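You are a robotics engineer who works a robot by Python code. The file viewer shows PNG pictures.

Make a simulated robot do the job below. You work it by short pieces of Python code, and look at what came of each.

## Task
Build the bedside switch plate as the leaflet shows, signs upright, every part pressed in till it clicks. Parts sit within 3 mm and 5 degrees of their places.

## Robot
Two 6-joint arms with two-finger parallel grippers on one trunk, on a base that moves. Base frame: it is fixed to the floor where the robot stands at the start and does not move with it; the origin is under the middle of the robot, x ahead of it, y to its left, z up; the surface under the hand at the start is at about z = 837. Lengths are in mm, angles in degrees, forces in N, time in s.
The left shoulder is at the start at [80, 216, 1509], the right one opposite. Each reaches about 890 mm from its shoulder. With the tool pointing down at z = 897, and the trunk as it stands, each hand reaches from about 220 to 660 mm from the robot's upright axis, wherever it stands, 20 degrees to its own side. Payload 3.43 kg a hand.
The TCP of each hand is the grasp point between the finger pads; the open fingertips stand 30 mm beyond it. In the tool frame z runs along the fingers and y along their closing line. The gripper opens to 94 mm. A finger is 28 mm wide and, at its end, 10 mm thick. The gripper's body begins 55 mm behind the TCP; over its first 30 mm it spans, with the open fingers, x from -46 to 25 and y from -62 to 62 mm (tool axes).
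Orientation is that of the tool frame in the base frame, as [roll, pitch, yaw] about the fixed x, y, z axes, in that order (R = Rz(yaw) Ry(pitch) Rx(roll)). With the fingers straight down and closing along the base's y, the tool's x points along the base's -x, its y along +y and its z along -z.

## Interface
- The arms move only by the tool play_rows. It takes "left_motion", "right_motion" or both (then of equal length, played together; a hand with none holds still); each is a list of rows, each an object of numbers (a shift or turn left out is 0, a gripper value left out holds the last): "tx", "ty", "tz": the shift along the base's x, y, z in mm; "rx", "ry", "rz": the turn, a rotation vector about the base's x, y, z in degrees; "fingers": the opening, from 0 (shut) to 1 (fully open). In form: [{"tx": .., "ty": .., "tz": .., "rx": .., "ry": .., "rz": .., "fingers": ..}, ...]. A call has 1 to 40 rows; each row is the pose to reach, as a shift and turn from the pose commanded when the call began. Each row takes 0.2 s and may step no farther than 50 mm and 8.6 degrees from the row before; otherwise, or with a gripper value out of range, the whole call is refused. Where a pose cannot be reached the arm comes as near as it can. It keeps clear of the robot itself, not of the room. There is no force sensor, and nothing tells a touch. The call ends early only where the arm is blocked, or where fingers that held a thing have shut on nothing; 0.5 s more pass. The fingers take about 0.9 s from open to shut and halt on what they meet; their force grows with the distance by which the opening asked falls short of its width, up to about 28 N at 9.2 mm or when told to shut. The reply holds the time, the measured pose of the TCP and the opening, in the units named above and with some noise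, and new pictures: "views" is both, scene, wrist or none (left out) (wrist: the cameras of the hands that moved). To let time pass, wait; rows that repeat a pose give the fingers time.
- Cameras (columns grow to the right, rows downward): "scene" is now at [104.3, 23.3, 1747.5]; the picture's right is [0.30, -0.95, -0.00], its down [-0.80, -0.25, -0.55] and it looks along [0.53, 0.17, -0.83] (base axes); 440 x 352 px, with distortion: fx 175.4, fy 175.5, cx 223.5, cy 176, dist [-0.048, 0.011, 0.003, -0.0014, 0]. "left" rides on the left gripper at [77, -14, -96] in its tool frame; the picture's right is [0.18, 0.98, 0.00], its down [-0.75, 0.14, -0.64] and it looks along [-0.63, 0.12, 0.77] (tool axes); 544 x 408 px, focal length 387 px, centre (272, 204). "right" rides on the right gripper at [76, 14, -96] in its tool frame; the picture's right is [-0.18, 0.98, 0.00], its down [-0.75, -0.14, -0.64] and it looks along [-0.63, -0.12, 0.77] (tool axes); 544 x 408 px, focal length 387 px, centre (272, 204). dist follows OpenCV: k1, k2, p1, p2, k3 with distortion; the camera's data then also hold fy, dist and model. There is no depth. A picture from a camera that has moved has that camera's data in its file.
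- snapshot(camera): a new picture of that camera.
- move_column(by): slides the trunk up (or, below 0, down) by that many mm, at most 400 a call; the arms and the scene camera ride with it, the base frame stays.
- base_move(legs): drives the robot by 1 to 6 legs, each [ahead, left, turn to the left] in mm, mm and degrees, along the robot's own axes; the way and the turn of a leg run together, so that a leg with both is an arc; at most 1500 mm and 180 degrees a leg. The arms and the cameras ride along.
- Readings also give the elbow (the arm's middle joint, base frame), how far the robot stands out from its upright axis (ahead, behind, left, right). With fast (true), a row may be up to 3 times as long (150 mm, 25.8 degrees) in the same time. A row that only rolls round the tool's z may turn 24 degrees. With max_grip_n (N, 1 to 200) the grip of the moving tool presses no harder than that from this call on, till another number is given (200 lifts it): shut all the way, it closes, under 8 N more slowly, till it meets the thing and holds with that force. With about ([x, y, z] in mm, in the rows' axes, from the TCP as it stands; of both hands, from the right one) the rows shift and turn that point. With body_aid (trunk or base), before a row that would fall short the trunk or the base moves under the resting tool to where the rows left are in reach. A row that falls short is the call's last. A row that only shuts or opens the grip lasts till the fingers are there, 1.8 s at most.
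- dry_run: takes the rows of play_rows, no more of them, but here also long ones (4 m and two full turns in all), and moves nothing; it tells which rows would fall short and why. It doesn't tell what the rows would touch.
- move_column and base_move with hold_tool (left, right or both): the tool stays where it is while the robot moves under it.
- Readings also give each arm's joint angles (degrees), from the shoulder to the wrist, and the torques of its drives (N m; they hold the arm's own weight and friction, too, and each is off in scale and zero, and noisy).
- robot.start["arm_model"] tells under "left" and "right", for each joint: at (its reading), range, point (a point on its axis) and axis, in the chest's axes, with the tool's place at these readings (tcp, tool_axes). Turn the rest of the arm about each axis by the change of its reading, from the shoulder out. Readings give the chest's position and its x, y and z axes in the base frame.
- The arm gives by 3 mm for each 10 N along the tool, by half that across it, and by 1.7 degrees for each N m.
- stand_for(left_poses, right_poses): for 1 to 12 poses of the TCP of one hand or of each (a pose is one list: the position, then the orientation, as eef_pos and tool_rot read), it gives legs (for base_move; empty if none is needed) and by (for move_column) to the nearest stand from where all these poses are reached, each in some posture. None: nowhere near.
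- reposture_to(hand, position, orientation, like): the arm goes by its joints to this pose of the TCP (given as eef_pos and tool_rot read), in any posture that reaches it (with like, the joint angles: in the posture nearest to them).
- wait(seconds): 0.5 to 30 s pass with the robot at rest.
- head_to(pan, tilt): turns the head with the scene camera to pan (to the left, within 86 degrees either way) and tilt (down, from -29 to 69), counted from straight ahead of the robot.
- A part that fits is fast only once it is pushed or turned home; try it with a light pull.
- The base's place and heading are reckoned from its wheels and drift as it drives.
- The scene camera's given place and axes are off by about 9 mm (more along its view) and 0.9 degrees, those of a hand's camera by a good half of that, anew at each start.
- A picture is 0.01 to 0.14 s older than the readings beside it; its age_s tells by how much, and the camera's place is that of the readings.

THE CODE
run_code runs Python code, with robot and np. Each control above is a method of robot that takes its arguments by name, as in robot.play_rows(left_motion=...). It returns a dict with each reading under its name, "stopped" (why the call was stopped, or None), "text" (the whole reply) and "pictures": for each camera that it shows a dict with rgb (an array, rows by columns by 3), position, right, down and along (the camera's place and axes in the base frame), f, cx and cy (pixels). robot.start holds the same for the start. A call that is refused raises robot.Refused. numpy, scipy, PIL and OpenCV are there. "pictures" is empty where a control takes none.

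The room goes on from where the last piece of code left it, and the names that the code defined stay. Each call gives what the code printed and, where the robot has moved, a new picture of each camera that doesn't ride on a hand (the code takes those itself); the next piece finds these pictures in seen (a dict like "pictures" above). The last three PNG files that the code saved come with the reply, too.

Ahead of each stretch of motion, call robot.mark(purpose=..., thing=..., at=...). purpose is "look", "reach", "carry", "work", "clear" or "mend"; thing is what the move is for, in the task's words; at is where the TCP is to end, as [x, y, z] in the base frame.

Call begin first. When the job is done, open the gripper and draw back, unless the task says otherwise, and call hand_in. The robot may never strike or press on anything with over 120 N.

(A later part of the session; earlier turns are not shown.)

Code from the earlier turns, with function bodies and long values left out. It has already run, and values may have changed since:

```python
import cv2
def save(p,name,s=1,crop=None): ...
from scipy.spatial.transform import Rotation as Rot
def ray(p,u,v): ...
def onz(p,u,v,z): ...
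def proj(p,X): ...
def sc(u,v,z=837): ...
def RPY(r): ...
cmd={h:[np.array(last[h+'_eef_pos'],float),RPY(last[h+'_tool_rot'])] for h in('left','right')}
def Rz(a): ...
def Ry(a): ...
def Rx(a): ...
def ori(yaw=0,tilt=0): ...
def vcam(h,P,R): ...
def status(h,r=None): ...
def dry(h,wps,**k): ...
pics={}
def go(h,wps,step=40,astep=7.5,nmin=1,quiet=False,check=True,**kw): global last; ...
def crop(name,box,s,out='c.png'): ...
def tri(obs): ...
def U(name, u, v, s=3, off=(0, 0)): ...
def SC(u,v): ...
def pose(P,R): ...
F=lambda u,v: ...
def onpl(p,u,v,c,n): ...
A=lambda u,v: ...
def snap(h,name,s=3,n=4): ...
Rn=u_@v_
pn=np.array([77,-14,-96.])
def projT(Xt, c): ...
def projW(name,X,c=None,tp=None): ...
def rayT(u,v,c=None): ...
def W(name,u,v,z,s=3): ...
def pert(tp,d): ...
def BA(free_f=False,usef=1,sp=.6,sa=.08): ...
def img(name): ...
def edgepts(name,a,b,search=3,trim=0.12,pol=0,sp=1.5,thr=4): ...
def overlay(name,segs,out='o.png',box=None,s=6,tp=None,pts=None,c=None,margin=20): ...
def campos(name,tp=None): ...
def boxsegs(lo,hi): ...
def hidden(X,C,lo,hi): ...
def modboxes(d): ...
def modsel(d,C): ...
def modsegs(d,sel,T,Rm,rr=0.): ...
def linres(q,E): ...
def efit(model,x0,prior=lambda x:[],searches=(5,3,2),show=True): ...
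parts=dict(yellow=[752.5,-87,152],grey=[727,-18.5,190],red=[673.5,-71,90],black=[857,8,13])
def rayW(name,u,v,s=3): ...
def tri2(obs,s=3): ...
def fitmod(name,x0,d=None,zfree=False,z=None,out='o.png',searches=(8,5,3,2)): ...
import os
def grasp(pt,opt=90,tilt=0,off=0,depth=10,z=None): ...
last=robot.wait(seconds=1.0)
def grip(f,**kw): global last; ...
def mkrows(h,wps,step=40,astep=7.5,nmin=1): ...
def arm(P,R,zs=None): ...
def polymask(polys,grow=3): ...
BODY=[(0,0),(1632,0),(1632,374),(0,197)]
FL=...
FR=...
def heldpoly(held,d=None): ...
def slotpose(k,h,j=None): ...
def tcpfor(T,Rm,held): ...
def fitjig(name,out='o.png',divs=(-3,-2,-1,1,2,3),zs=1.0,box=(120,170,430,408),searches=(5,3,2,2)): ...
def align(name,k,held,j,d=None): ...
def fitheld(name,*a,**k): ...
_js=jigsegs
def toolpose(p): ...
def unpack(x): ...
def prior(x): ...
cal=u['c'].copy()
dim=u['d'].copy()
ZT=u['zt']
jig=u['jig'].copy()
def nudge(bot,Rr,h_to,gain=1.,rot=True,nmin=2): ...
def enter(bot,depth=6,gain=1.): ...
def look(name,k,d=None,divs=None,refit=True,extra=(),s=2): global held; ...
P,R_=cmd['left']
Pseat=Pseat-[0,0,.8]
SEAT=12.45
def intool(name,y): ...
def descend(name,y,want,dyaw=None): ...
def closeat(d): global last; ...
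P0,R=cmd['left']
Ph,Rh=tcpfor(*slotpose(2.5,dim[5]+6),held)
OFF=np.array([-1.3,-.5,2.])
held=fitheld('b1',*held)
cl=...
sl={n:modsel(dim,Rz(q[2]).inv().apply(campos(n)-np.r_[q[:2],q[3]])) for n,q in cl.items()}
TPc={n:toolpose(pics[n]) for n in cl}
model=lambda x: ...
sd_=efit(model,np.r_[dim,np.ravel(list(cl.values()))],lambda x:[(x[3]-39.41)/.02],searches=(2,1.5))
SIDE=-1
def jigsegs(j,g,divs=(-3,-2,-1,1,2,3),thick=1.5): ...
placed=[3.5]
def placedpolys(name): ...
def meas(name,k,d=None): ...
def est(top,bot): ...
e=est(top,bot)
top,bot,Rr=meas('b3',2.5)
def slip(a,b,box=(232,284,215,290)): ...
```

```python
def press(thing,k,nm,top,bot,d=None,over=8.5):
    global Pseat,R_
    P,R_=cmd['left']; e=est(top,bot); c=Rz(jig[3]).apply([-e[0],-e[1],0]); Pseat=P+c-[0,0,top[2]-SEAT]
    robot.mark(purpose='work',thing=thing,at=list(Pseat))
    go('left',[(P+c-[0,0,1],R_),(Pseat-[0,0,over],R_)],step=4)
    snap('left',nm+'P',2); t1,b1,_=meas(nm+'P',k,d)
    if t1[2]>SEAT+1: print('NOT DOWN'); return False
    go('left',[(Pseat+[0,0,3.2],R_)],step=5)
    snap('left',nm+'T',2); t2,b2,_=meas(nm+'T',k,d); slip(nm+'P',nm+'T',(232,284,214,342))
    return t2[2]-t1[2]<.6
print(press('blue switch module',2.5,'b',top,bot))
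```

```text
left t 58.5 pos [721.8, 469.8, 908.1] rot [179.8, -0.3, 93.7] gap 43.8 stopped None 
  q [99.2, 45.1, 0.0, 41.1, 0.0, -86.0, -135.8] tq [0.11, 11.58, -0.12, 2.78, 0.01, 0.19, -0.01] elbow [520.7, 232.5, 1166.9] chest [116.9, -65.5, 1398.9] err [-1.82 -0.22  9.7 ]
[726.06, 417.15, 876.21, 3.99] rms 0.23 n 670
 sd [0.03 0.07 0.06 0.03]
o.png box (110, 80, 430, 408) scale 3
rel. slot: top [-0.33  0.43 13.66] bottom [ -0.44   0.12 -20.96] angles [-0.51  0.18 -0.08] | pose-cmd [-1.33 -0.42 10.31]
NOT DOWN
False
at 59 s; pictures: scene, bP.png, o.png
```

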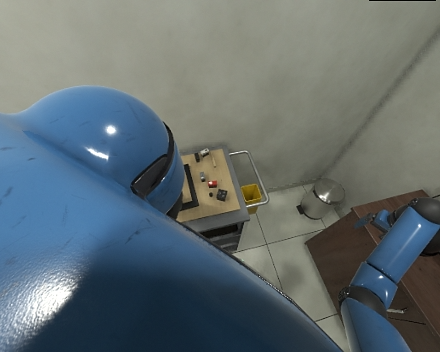

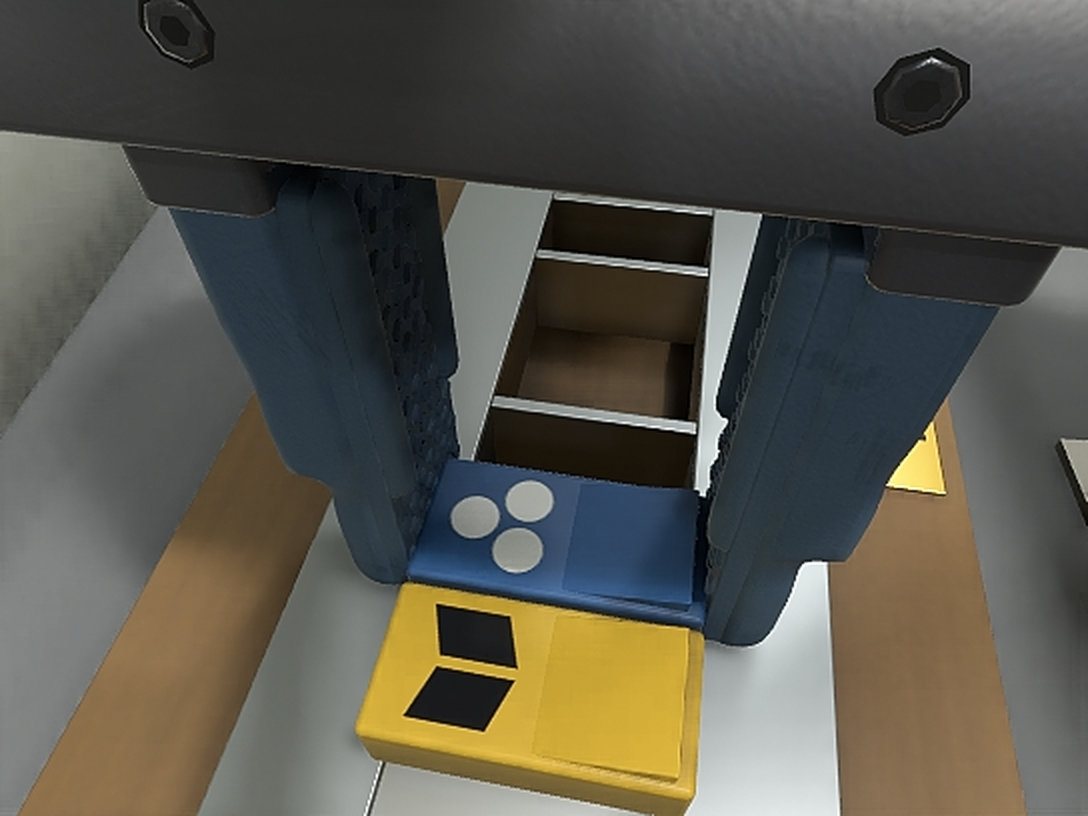

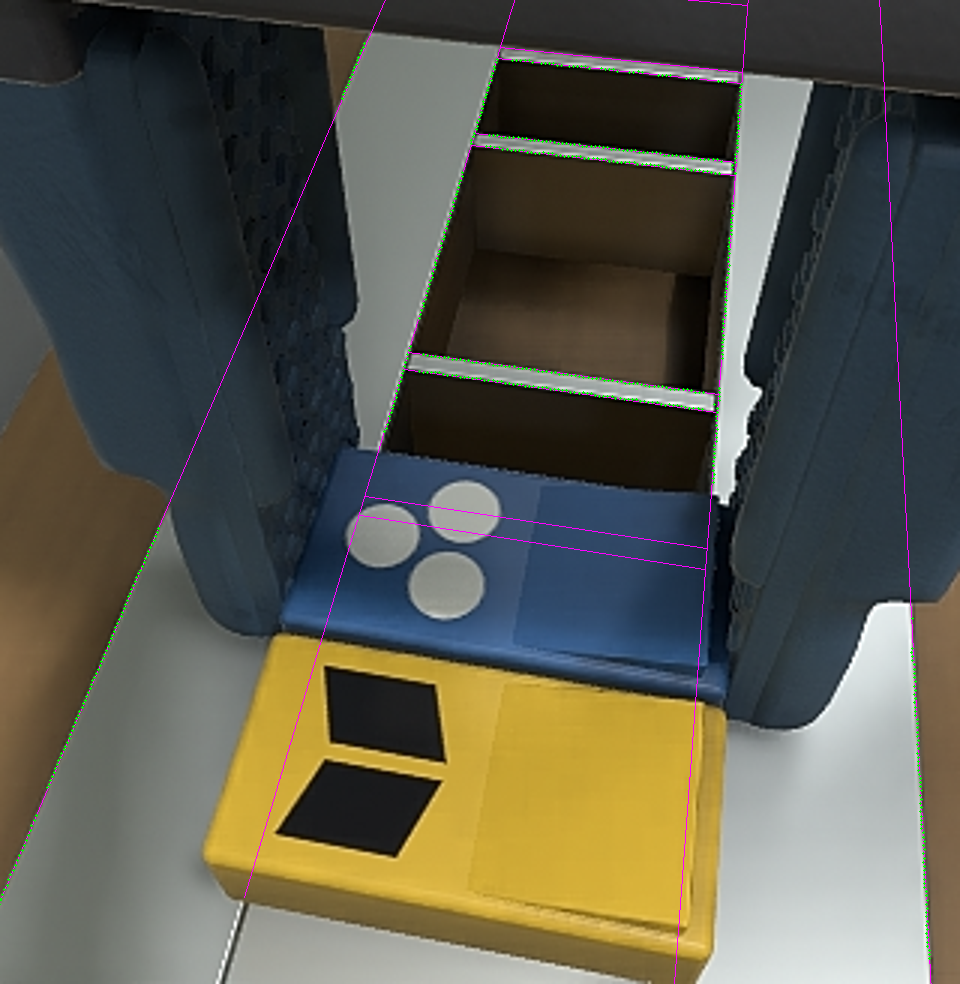

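```python
m=pics['bP'].pop('mask')
T,_=slotpose(3.5,13.2,[726.06,417.15,876.21,3.99])
yy=fitmod('bP',np.r_[T[:2],4],zfree=True,z=T[2],searches=(3,2)); print(yy-np.r_[T[:2],3.99,876.21])
pics['bP']['mask']=m
P,Rt=toolpose(pics['bP']); print('tip over plate',(P+Rt@[0,0,30])[2]-876.21)
P,Rt=toolpose(pics['jG']); print('tip corner over plate, yellow',(P+Rt@[13.5,0,30])[2]-876.28)
crop('bP',(165,220,400,345),7)
```

```text
[720.24, 498.42, 3.95, 889.0] rms 0.43 n 352
o.png box (156, 270, 373, 408) scale 6
[-0.14 -0.14 -0.04 12.79]
tip over plate 2.501498237109331
tip corner over plate, yellow 0.8869959480739453
at 59 s; pictures: o.png, c.png
```

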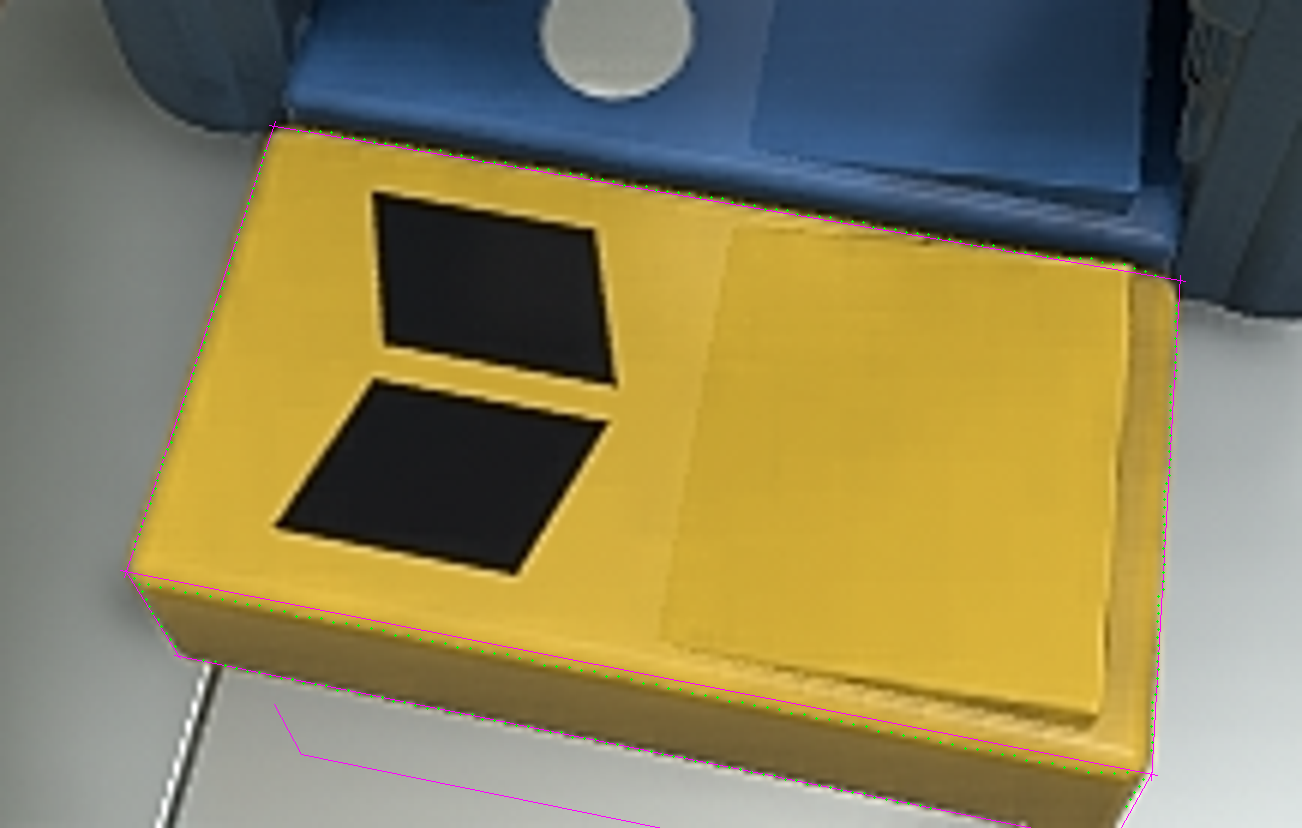

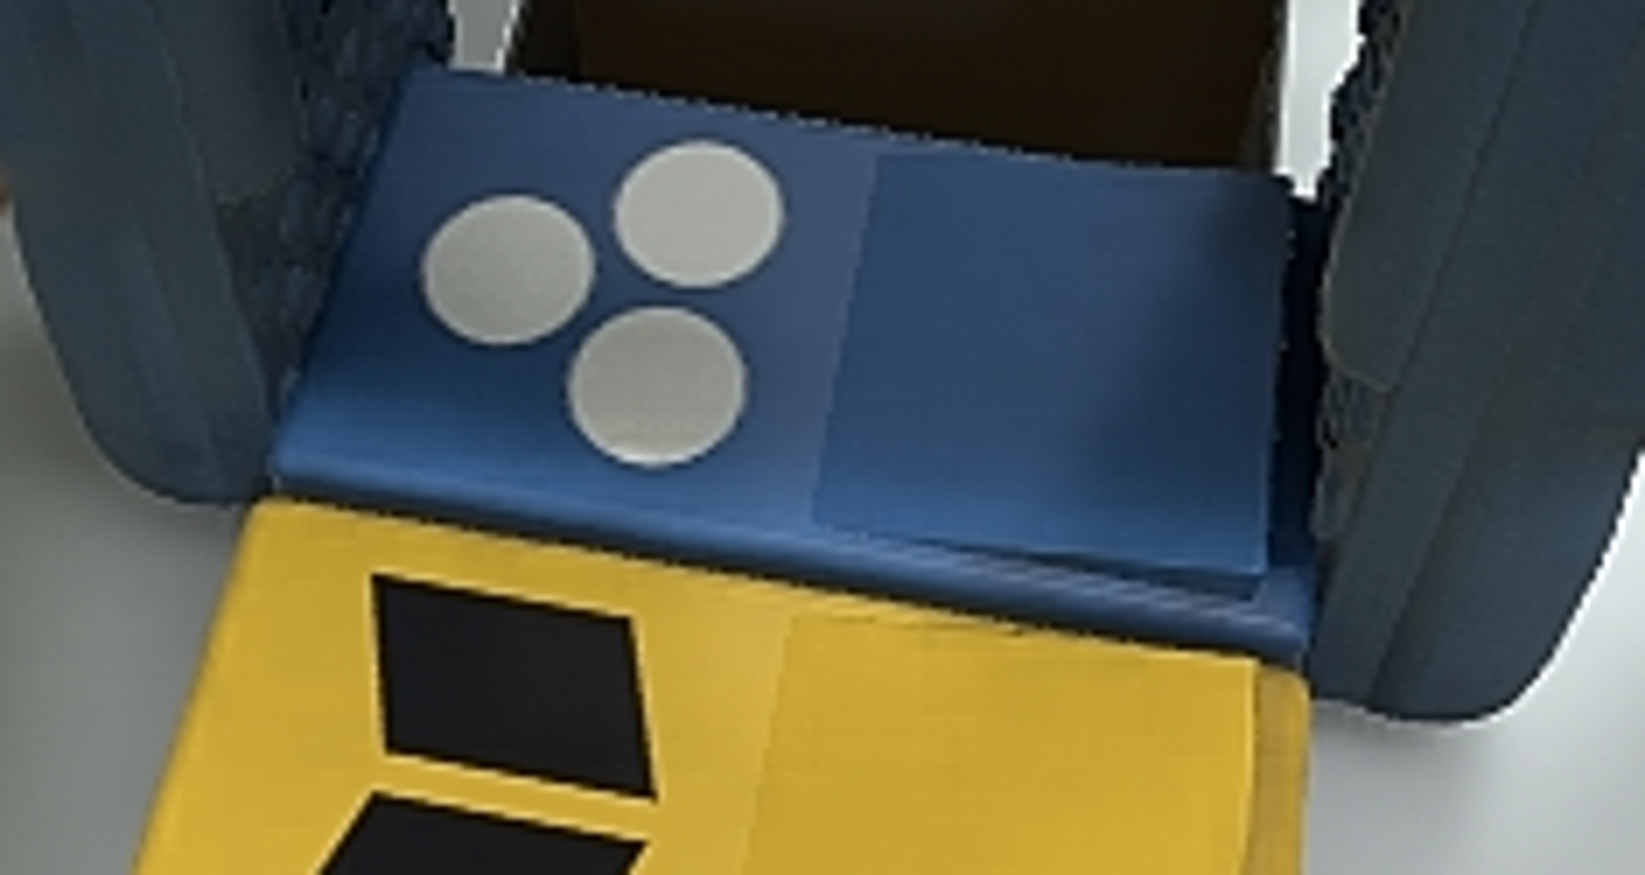

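```python
Pseat=Pseat+[0,0,1.2]; SEAT=13.1
go('left',[(Pseat+[0,0,3.2],R_)],step=5)
snap('left','bT',2); t2,b2,_=meas('bT',2.5); slip('bP','bT',(232,284,214,342))
```

```text
left t 59.3 pos [721.9, 470.1, 908.2] rot [179.9, 0.1, 93.7] gap 43.8 stopped None 
  q [99.2, 44.4, 0.0, 43.0, 0.1, -87.3, -135.9] tq [-1.47, 23.11, -0.01, 7.94, 0.28, 0.26, 0.07] elbow [515.3, 230.6, 1164.8] chest [120.6, -63.0, 1399.0] err [-1.72  0.08 -3.1 ]
[725.38, 417.53, 876.18, 3.97] rms 0.22 n 688
 sd [0.03 0.07 0.06 0.03]
o.png box (110, 80, 430, 408) scale 3
rel. slot: top [-0.25  0.6  13.69] bottom [ -0.45   0.1  -20.92] angles [-0.83  0.33 -0.1 ] | pose-cmd [-1.88  0.25 -2.55]
slip px [ 0.01 -0.02]
at 59 s; pictures: scene, bT.png, o.png
```

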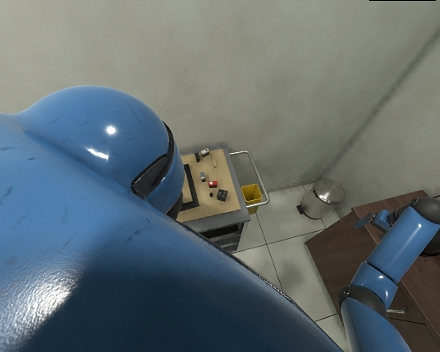

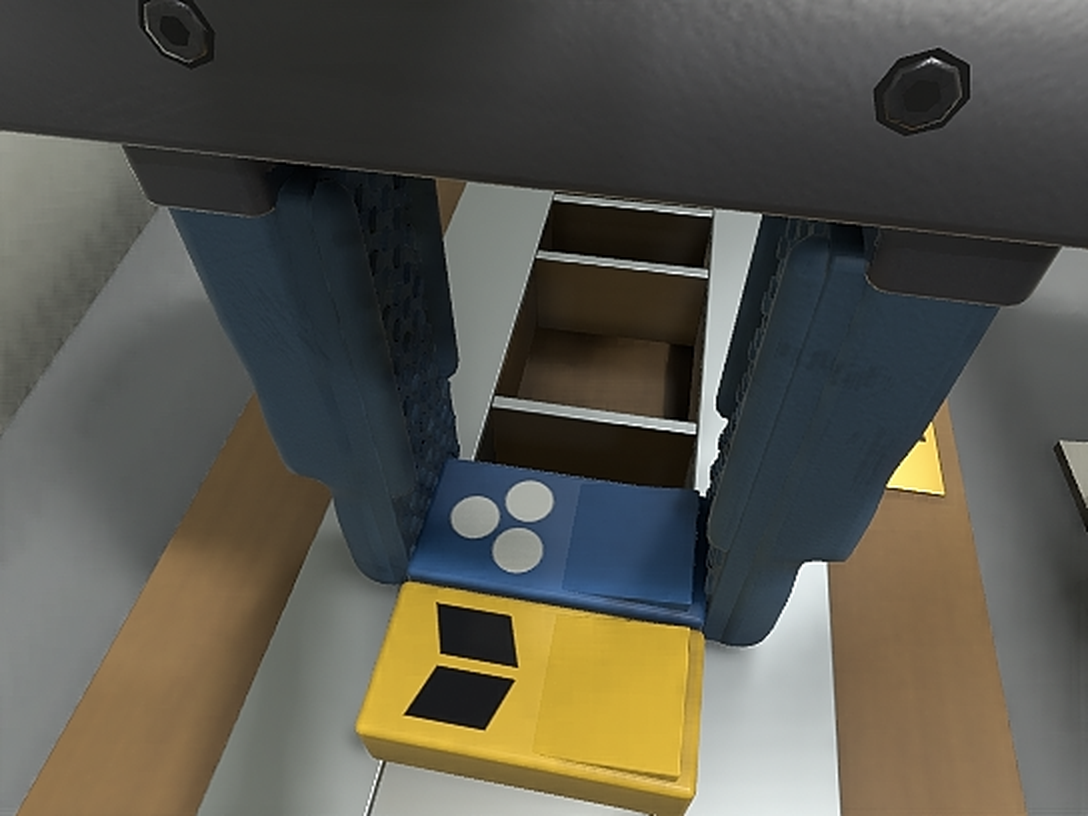

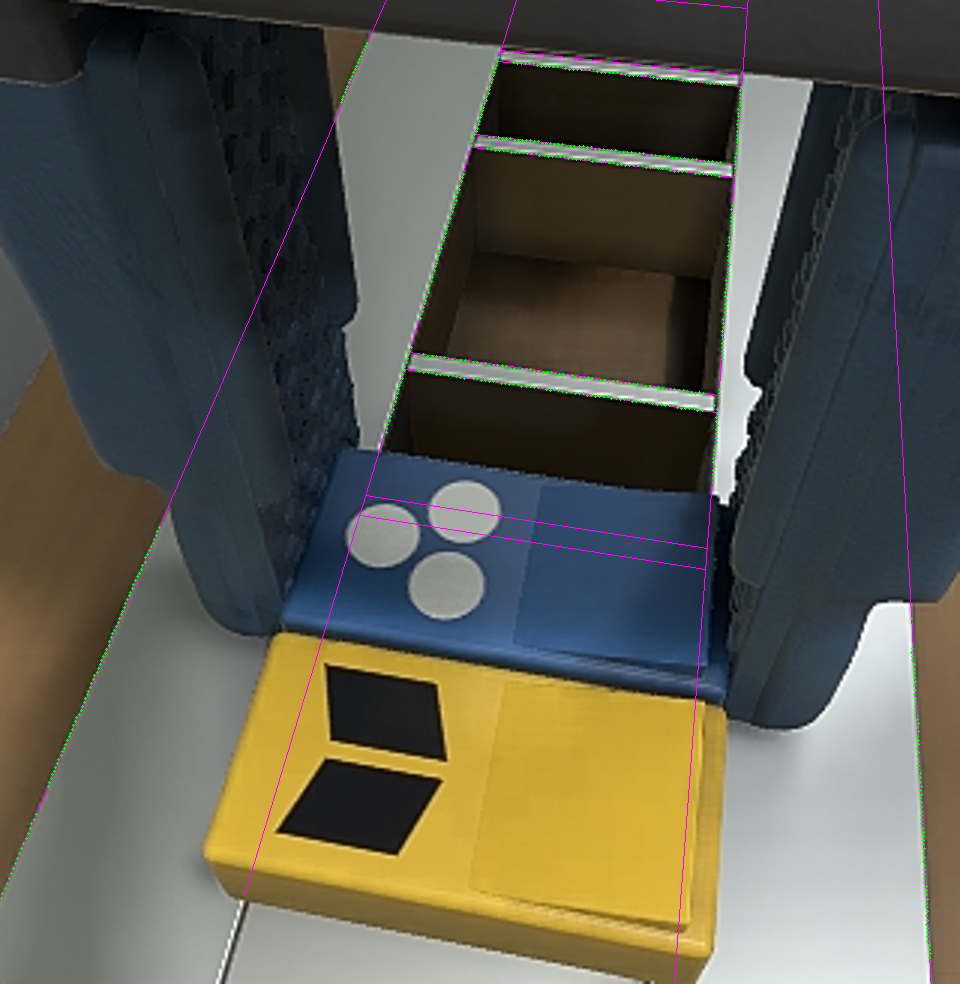

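```python
placed.append(2.5)
for uu,v in[(1135,968),(1170,930),(1190,880),(1203,845),(1272,842),(560,872),(520,830),(495,735)]:
    o,d=rayT(uu/3,v/3); print((o+d*(12-o[0])/d[0]).round(1),end=' ')
print()
robot.mark(purpose='clear',thing='blue switch module',at=list(Pseat+[0,0,40]))
grip(52/94)
G,R=grasp(parts['white'],opt=90,tilt=7,off=4,depth=8)
def wallgap(P,R):
    X=np.array([P+R.apply([a,b,c]) for a,b,c in[(-46,62,-55),(-46,-62,-55),(25,62,-55),(25,-62,-55),(-46,62,-85),(-46,-62,-85),(105,-40,-96),(105,12,-96),(-45,0,-205)]])
    return round(((970-.135*X[:,1]-X[:,0])*.991).min())
wps=[(Pseat+[0,0,22],R_),(Pseat+[8,-35,45],R_),([790,260,958],ori(-35,2)),(G+[-25,35,45],R),(G+[0,0,20]-OFF,R)]
print([wallgap(np.array(w[0]),w[1]) for w in wps],wallgap(G,R))
go('left',wps[:2],step=25,quiet=True)
robot.mark(purpose='reach',thing='white switch module',at=list(G))
go('left',wps[2:],step=40,astep=8.2)
p=snap('left','wH',2)
y=fitmod('wH',parts['white'],zfree=True); intool('wH',y); print('want',R.inv().apply(np.r_[parts['white'][:2],ZT]-G))
kb=fitmod('wH',parts['black'],z=y[3],out='o2.png')
```

```text
[ 12.  -32.3  33.4] [ 12.  -33.7  23.5] [ 12.  -33.1  13.1] [ 12.  -32.7   6.6] [ 12.  -37.9   4.3] [12.  31.5 34.7] [12.  34.5 26.2] [12.  33.   7.5] 
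left t 60.4 pos [724.5, 469.8, 912.4] rot [180.0, 0.2, 93.7] gap 51.8 stopped None 
  q [99.1, 44.8, 0.0, 42.8, 0.0, -87.7, -135.8] tq [0.19, 18.96, -0.05, 6.42, -0.04, -0.05, -0.01] elbow [519.5, 227.6, 1168.1] chest [120.3, -63.4, 1399.3] err [ 0.88 -0.22  1.1 ]
[118, 115, 69, 48, 27] 28
left t 65.8 pos [883.5, -35.6, 923.5] rot [179.7, 7.0, -148.9] gap 51.8 stopped None 
  q [42.6, 29.9, 0.0, 71.1, -4.4, -95.7, 37.6] tq [0.23, 15.81, -0.05, 6.68, -0.03, 0.17, -0.04] elbow [547.2, -10.4, 1105.8] chest [119.3, -63.7, 1397.4] err [-3.1  -0.43  0.18]
[889.88, -31.98, -57.74, 883.73] rms 0.35 n 389
o.png box (200, 227, 371, 376) scale 6
in tool [-2.06 -1.26 40.54] [172.97   0.13 -91.09]
want [-4.95 -0.   22.55]
[857.48, 12.55, 12.41, 883.71] rms 0.38 n 384
o2.png box (51, 198, 224, 384) scale 6
at 66 s; pictures: scene, wH.png, o.png, o2.png
```

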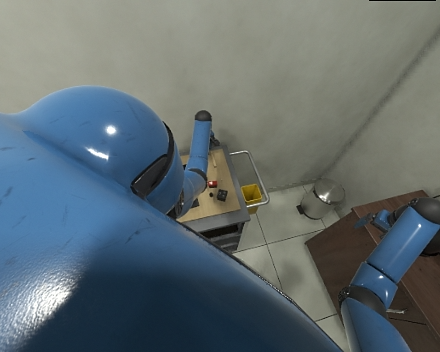

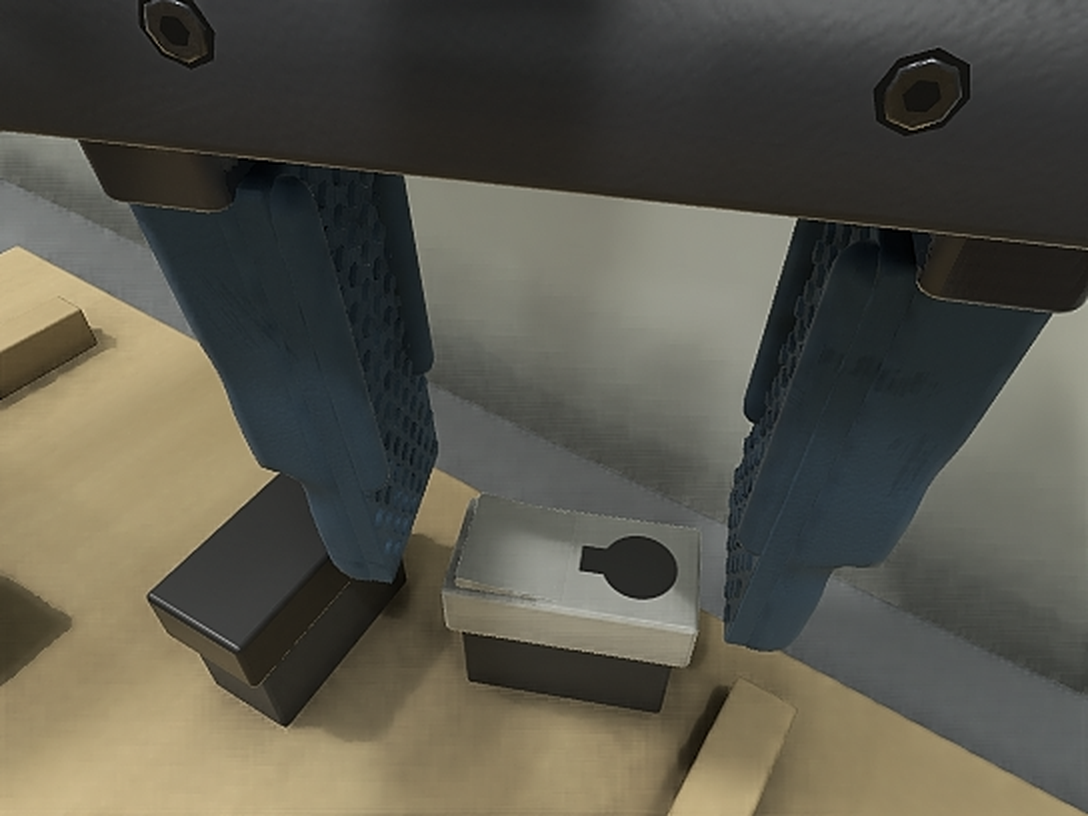

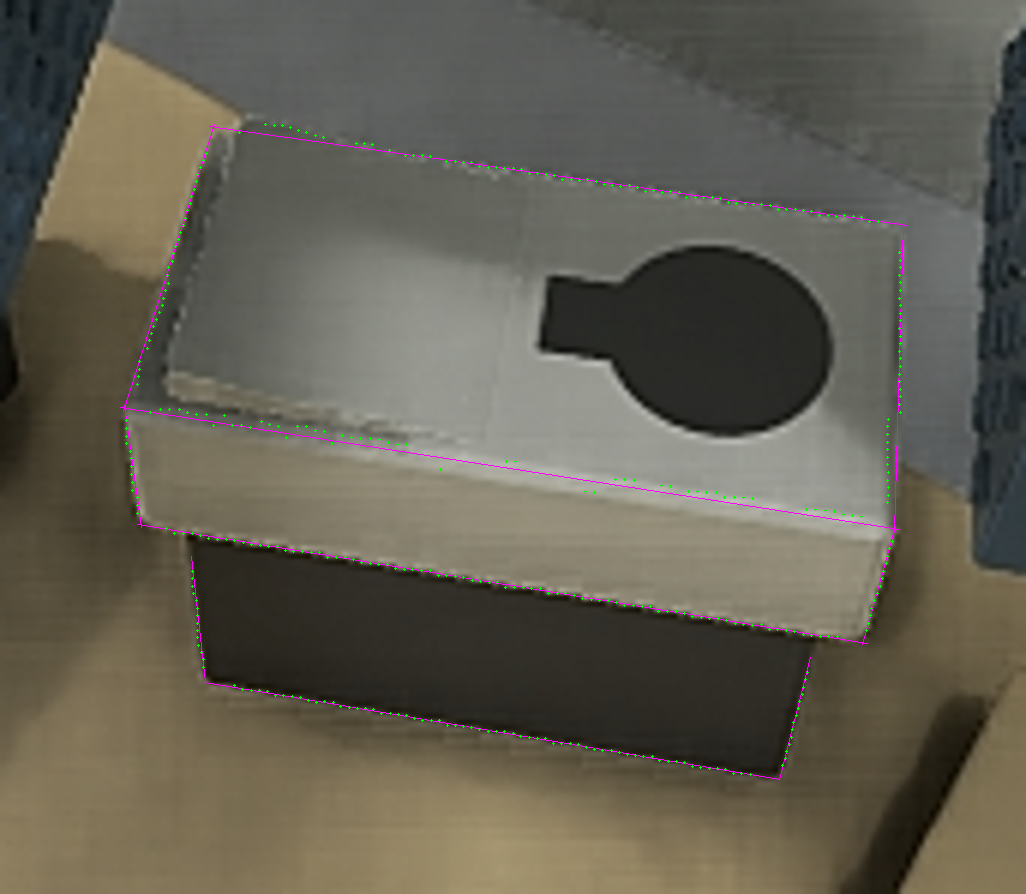

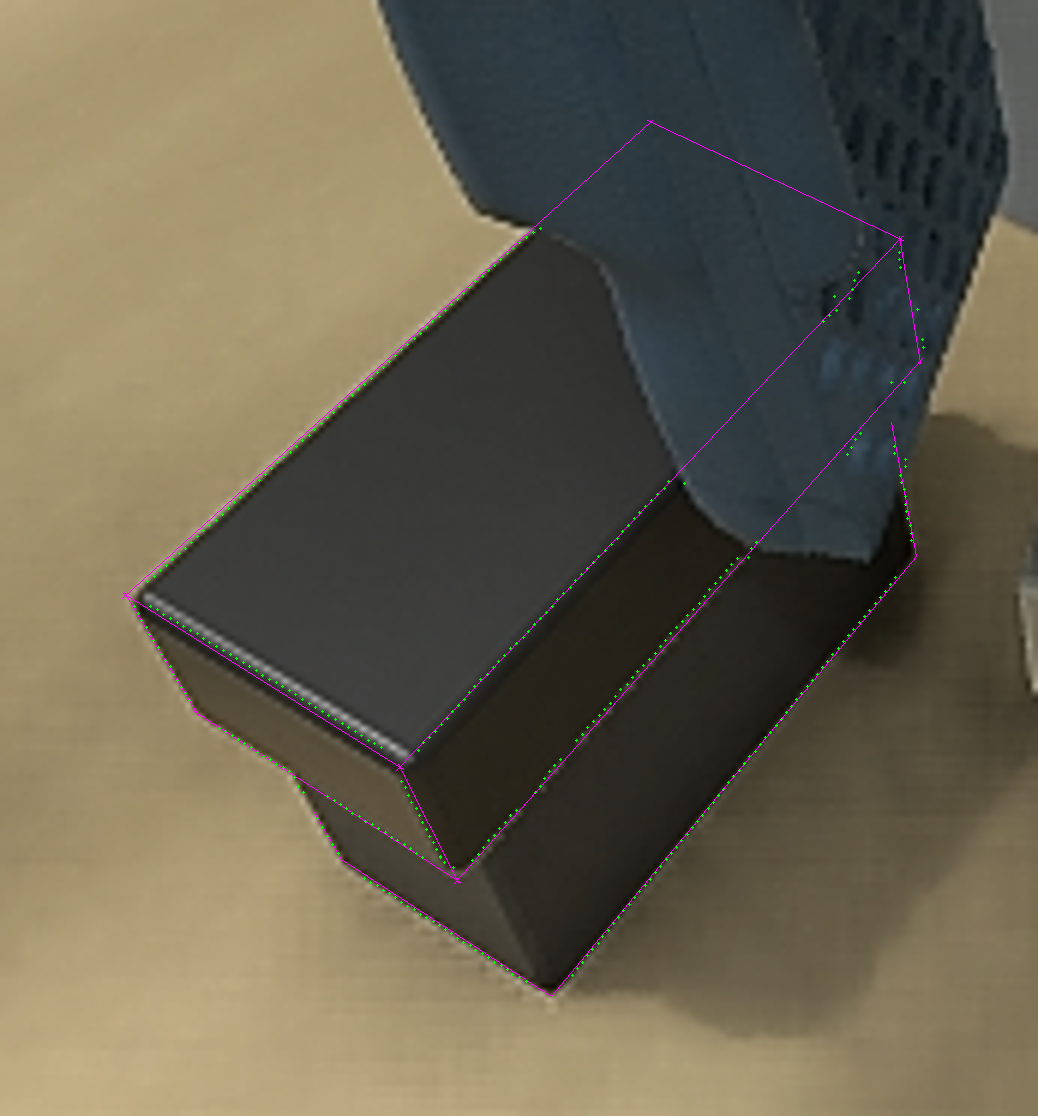

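```python
parts['black']=kb[:3]
descend('wH',y,[-5.2,1.2,22.3])
p=snap('left','wG',2); y=fitmod('wG',y[:3],zfree=True); held=intool('wG',y)
kb=fitmod('wG',parts['black'],z=y[3],out='o2.png'); os.remove('o2.png')
```

```text
in tool [-2.06 -1.26 40.54] [172.97   0.13 -91.09]
left t 66.8 pos [884.8, -37.9, 904.6] rot [179.8, 6.9, -147.8] gap 51.8 stopped None 
  q [42.3, 30.2, 0.0, 67.4, -4.5, -92.4, 39.1] tq [0.16, 16.35, -0.21, 6.83, -0.05, 0.1, -0.02] elbow [548.4, -12.9, 1104.0] chest [119.8, -63.8, 1397.4] err [-2.31 -0.16 -0.23]
[889.65, -32.04, -57.7, 883.4] rms 0.36 n 410
o.png box (184, 193, 369, 354) scale 6
in tool [-3.85  2.23 22.52] [173.12   0.23 -90.08]
[857.22, 12.43, 12.67, 883.38] rms 0.42 n 380
o2.png box (22, 163, 212, 358) scale 6
at 67 s; pictures: scene, wG.png, o.png
```

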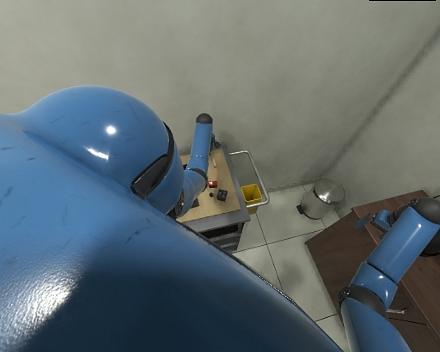

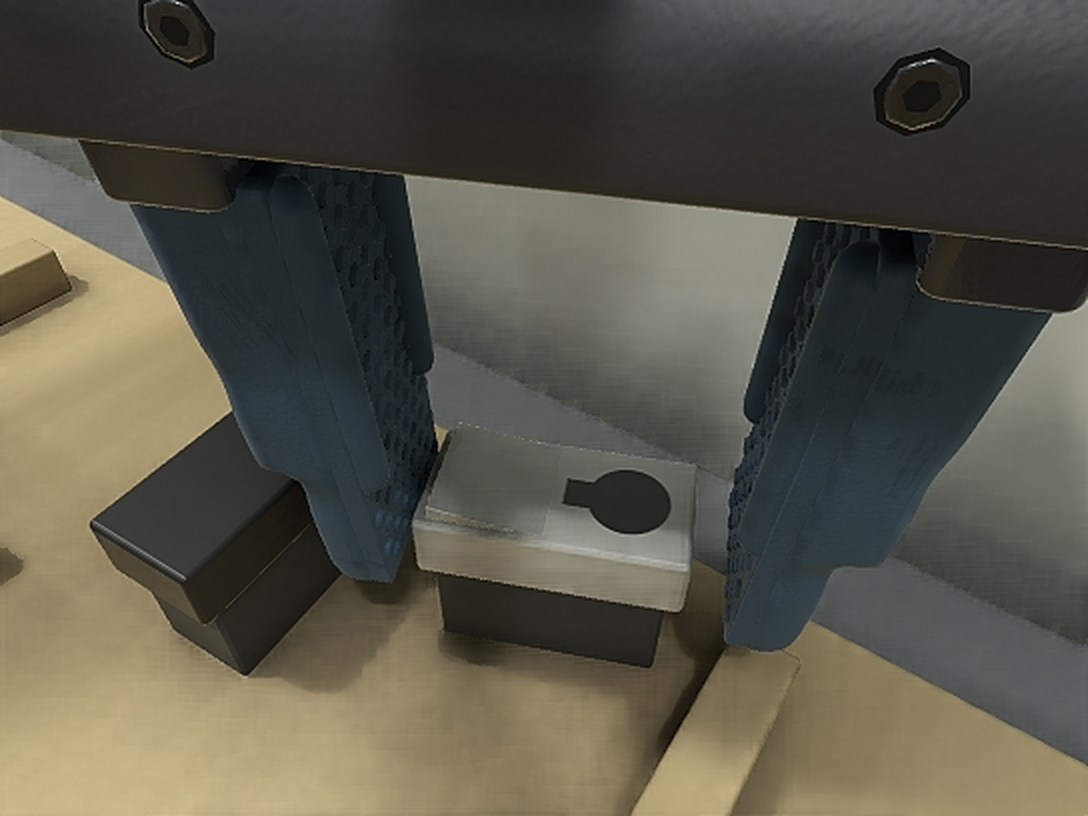

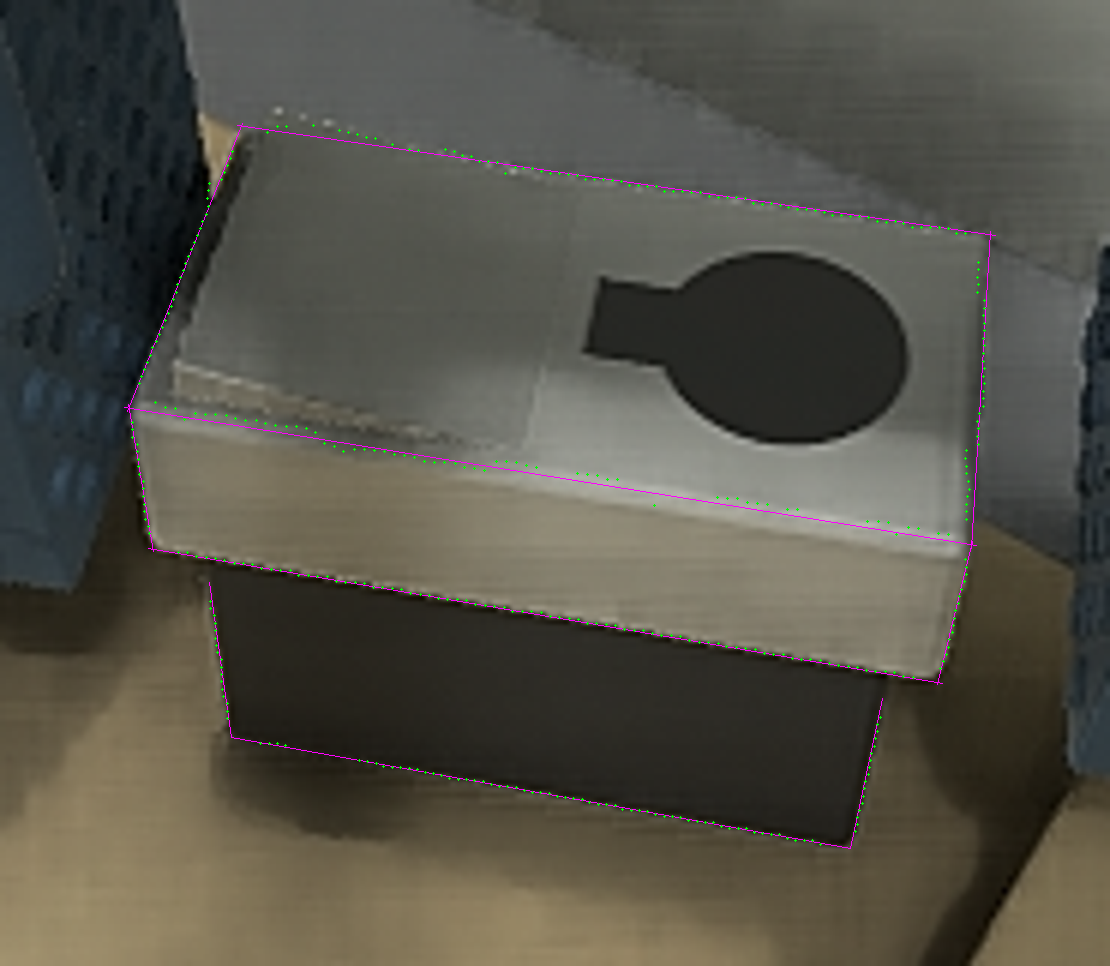

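```python
dd=cmd['left'][1].apply([1.2,1.2,0]); dd[2]=-.3
closeat(dd)
held=(np.array([-5,-.2,22.2]),held[1])
P0,R=cmd['left']; jig=np.array([725.5,417.5,876.25,4.02]); SIDE=1
OFF=np.array([-1.5,-.5,.7])
Ph,Rh=tcpfor(*slotpose(1.5,dim[5]+5),held); print(Ph,Rh.as_euler('xyz',degrees=True),arm(Ph-[0,0,28],Rh))
robot.mark(purpose='carry',thing='white switch module',at=list(Ph-[0,0,27]))
go('left',[(P0+[0,0,22],R),(P0+[-4,0,52],R),([800,230,962],ori(68,7)),(Ph+[5,-35,14],Rh),(Ph-OFF+[0,-1,0],Rh)],step=35,astep=8.2)
p=snap('left','w1',2)
held=fitheld('w1',*held)
top,bot,Rr=meas('w1',1.5)
```

```text
left t 68.0 pos [883.2, -37.1, 905.6] rot [179.8, 7.0, -147.8] gap 43.9 stopped None 
  q [42.3, 29.8, 0.0, 68.1, -4.6, -92.6, 39.1] tq [-0.14, 16.18, 0.07, 6.32, -0.04, 0.15, 0.01] elbow [544.5, -9.6, 1101.1] chest [119.5, -63.7, 1397.4] err [-2.26  0.26  1.07]
[723.47 444.78 937.31] [179.76   6.88 -86.06] {'D': 631, 'wrist': np.float64(89.7), 'dirn': np.float64(46.0), 'clear': 86}
left t 72.2 pos [722.2, 444.0, 935.5] rot [179.9, 6.8, -86.2] gap 43.9 stopped None 
  q [95.6, 35.4, 0.0, 63.7, -5.1, -94.6, 47.2] tq [-0.52, 17.22, -0.07, 6.73, -0.15, 0.01, 0.04] elbow [501.5, 189.7, 1122.9] chest [119.5, -63.8, 1397.4] err [-2.77 -0.28 -1.11]
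[0.13, -0.82, -0.78, -0.04, 4.31, 0.08] rms 0.44 n 314
h.png box (194, 192, 379, 357) scale 6
held [-4.87 -1.02 21.42] [168.81   0.19 -90.01]
[725.66, 417.84, 877.09, 3.99] rms 0.24 n 421
 sd [0.04 0.07 0.09 0.08]
o.png box (110, 80, 430, 408) scale 3
rel. slot: top [-0.89 -0.76 38.56] bottom [-0.84 -3.36  4.04] angles [-4.32 -0.1  -0.19] | pose-cmd [-3.07  0.19 -0.29]
at 72 s; pictures: scene, w1.png, h.png, o.png
```

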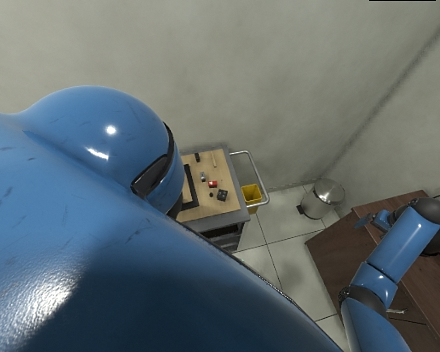

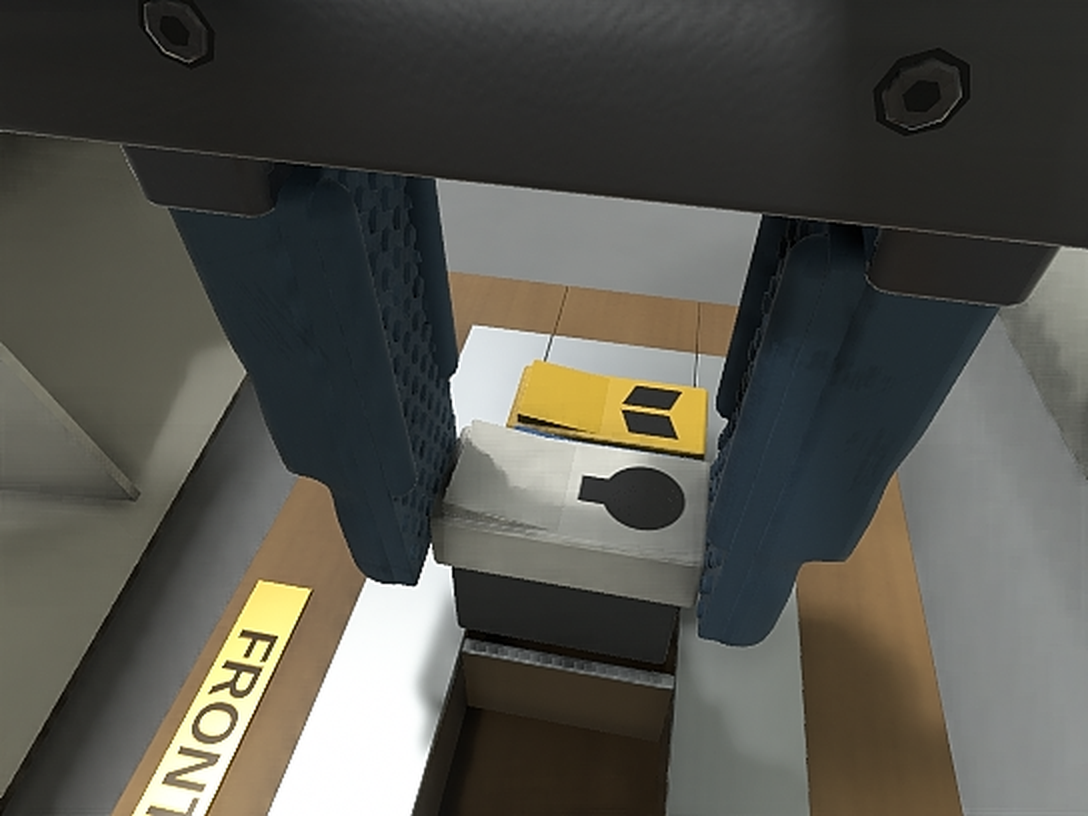

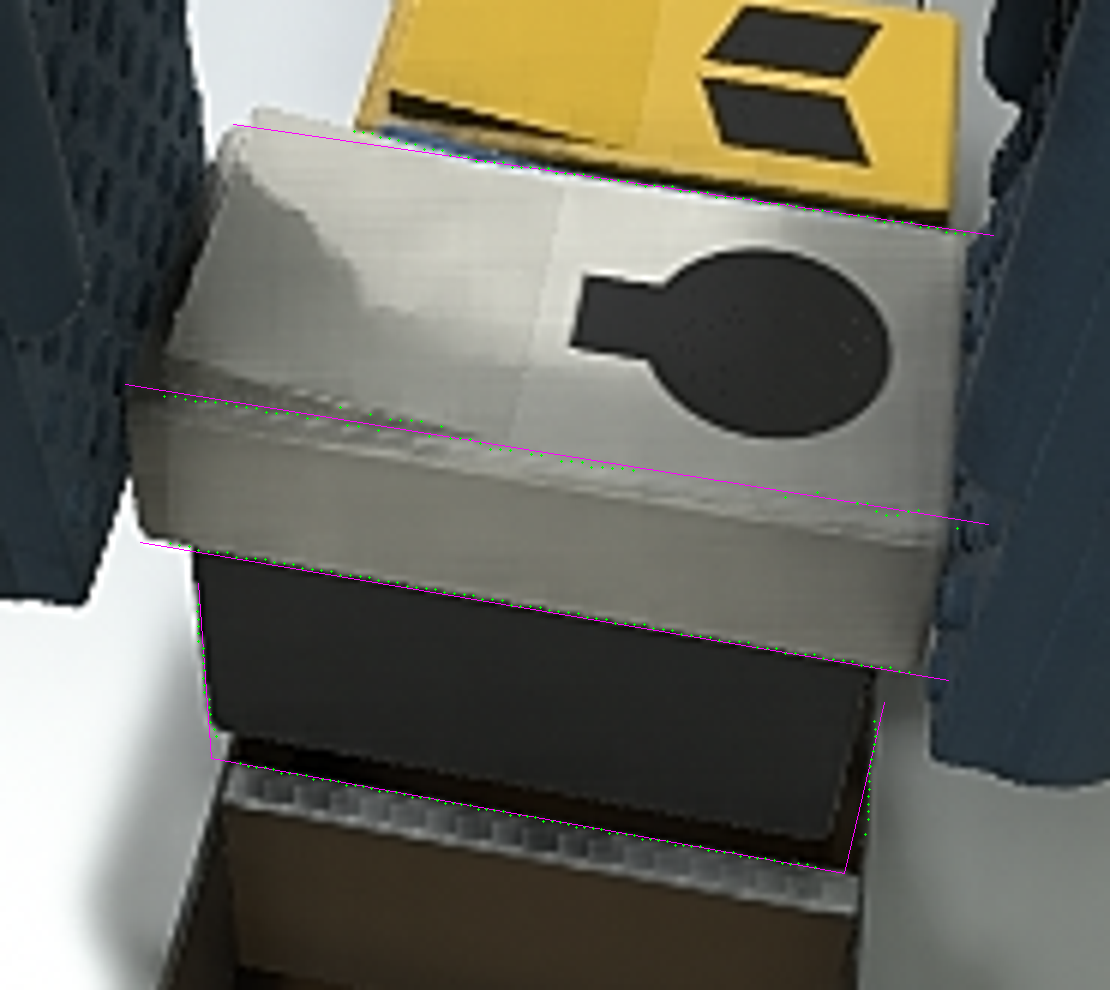

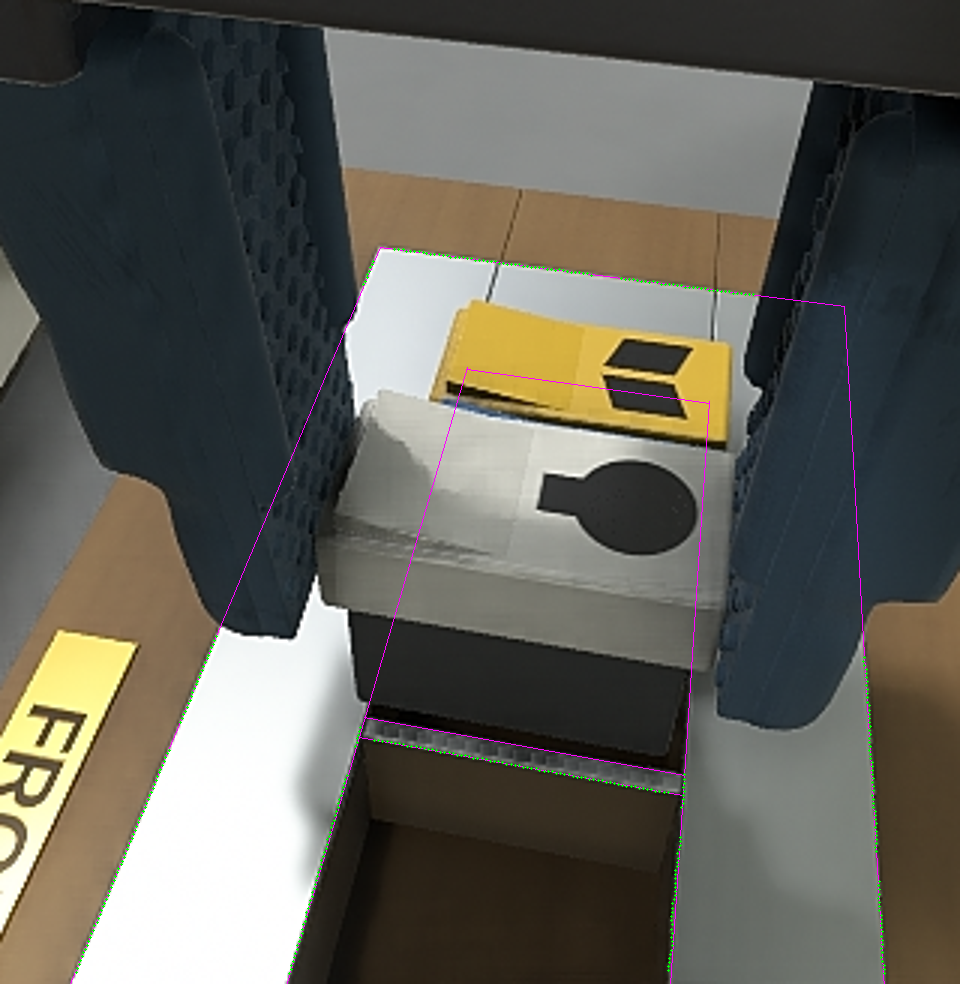

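```python
def fitheld(name,T0,R0_,d=None,out='h.png',searches=(2,1.5,1.5),sig=(2,.3,.7,.1,.15,.15)):
    d=dim if d is None else d; m=pics[name].pop('mask',None)
    tp=(np.zeros(3),np.eye(3)); C=R0_.T@(pn+cal[:3]-T0); sel=modsel(d,C)
    B=[boxsegs(*b) for b in modboxes(d)]
    near=(1,int(C[1]>0))
    sel=[s_ for s_ in sel if s_[0]==1 or (all(ax!=0 for ax,sd in B[0][s_[1]][2]) and B[0][s_[1]][2]!=[near,(2,1)])]
    def pose(x): return T0+x[:3],Rot.from_rotvec(np.radians(x[3:6])).as_matrix()@R0_
    model=lambda x:[(name,tp,cal,modsegs(d,sel,*pose(x),.25))]
    s=efit(model,np.zeros(6),lambda x:x/np.array(sig),searches=searches)
    if m is not None: pics[name]['mask']=m
    overlay(name,model(s.x)[0][3],out,tp=tp,pts=s.E[0]); T,Rm=pose(s.x); print('held',T,Rot.from_matrix(Rm).as_euler('xyz',degrees=True)); return T,Rm
held=fitheld('w1',np.array([-5,-.2,22.2]),Rot.from_euler('xyz',[173.1,0,-90],degrees=True).as_matrix())
top,bot,Rr=meas('w1',1.5)
```

```text
[-0.29, -0.04, 0.59, -0.02, 0.14, 0.07] rms 0.25 n 255
h.png box (196, 192, 377, 352) scale 6
held [-5.29 -0.24 22.79] [172.96  -0.02 -89.93]
[725.65, 417.86, 877.07, 4.0] rms 0.23 n 511
 sd [0.04 0.06 0.09 0.08]
o.png box (110, 80, 430, 408) scale 3
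rel. slot: top [-1.67 -0.19 37.26] bottom [-1.73 -0.29  2.64] angles [-0.16  0.11 -0.25] | pose-cmd [-3.07  0.19 -0.29]
at 72 s; pictures: h.png, o.png
```

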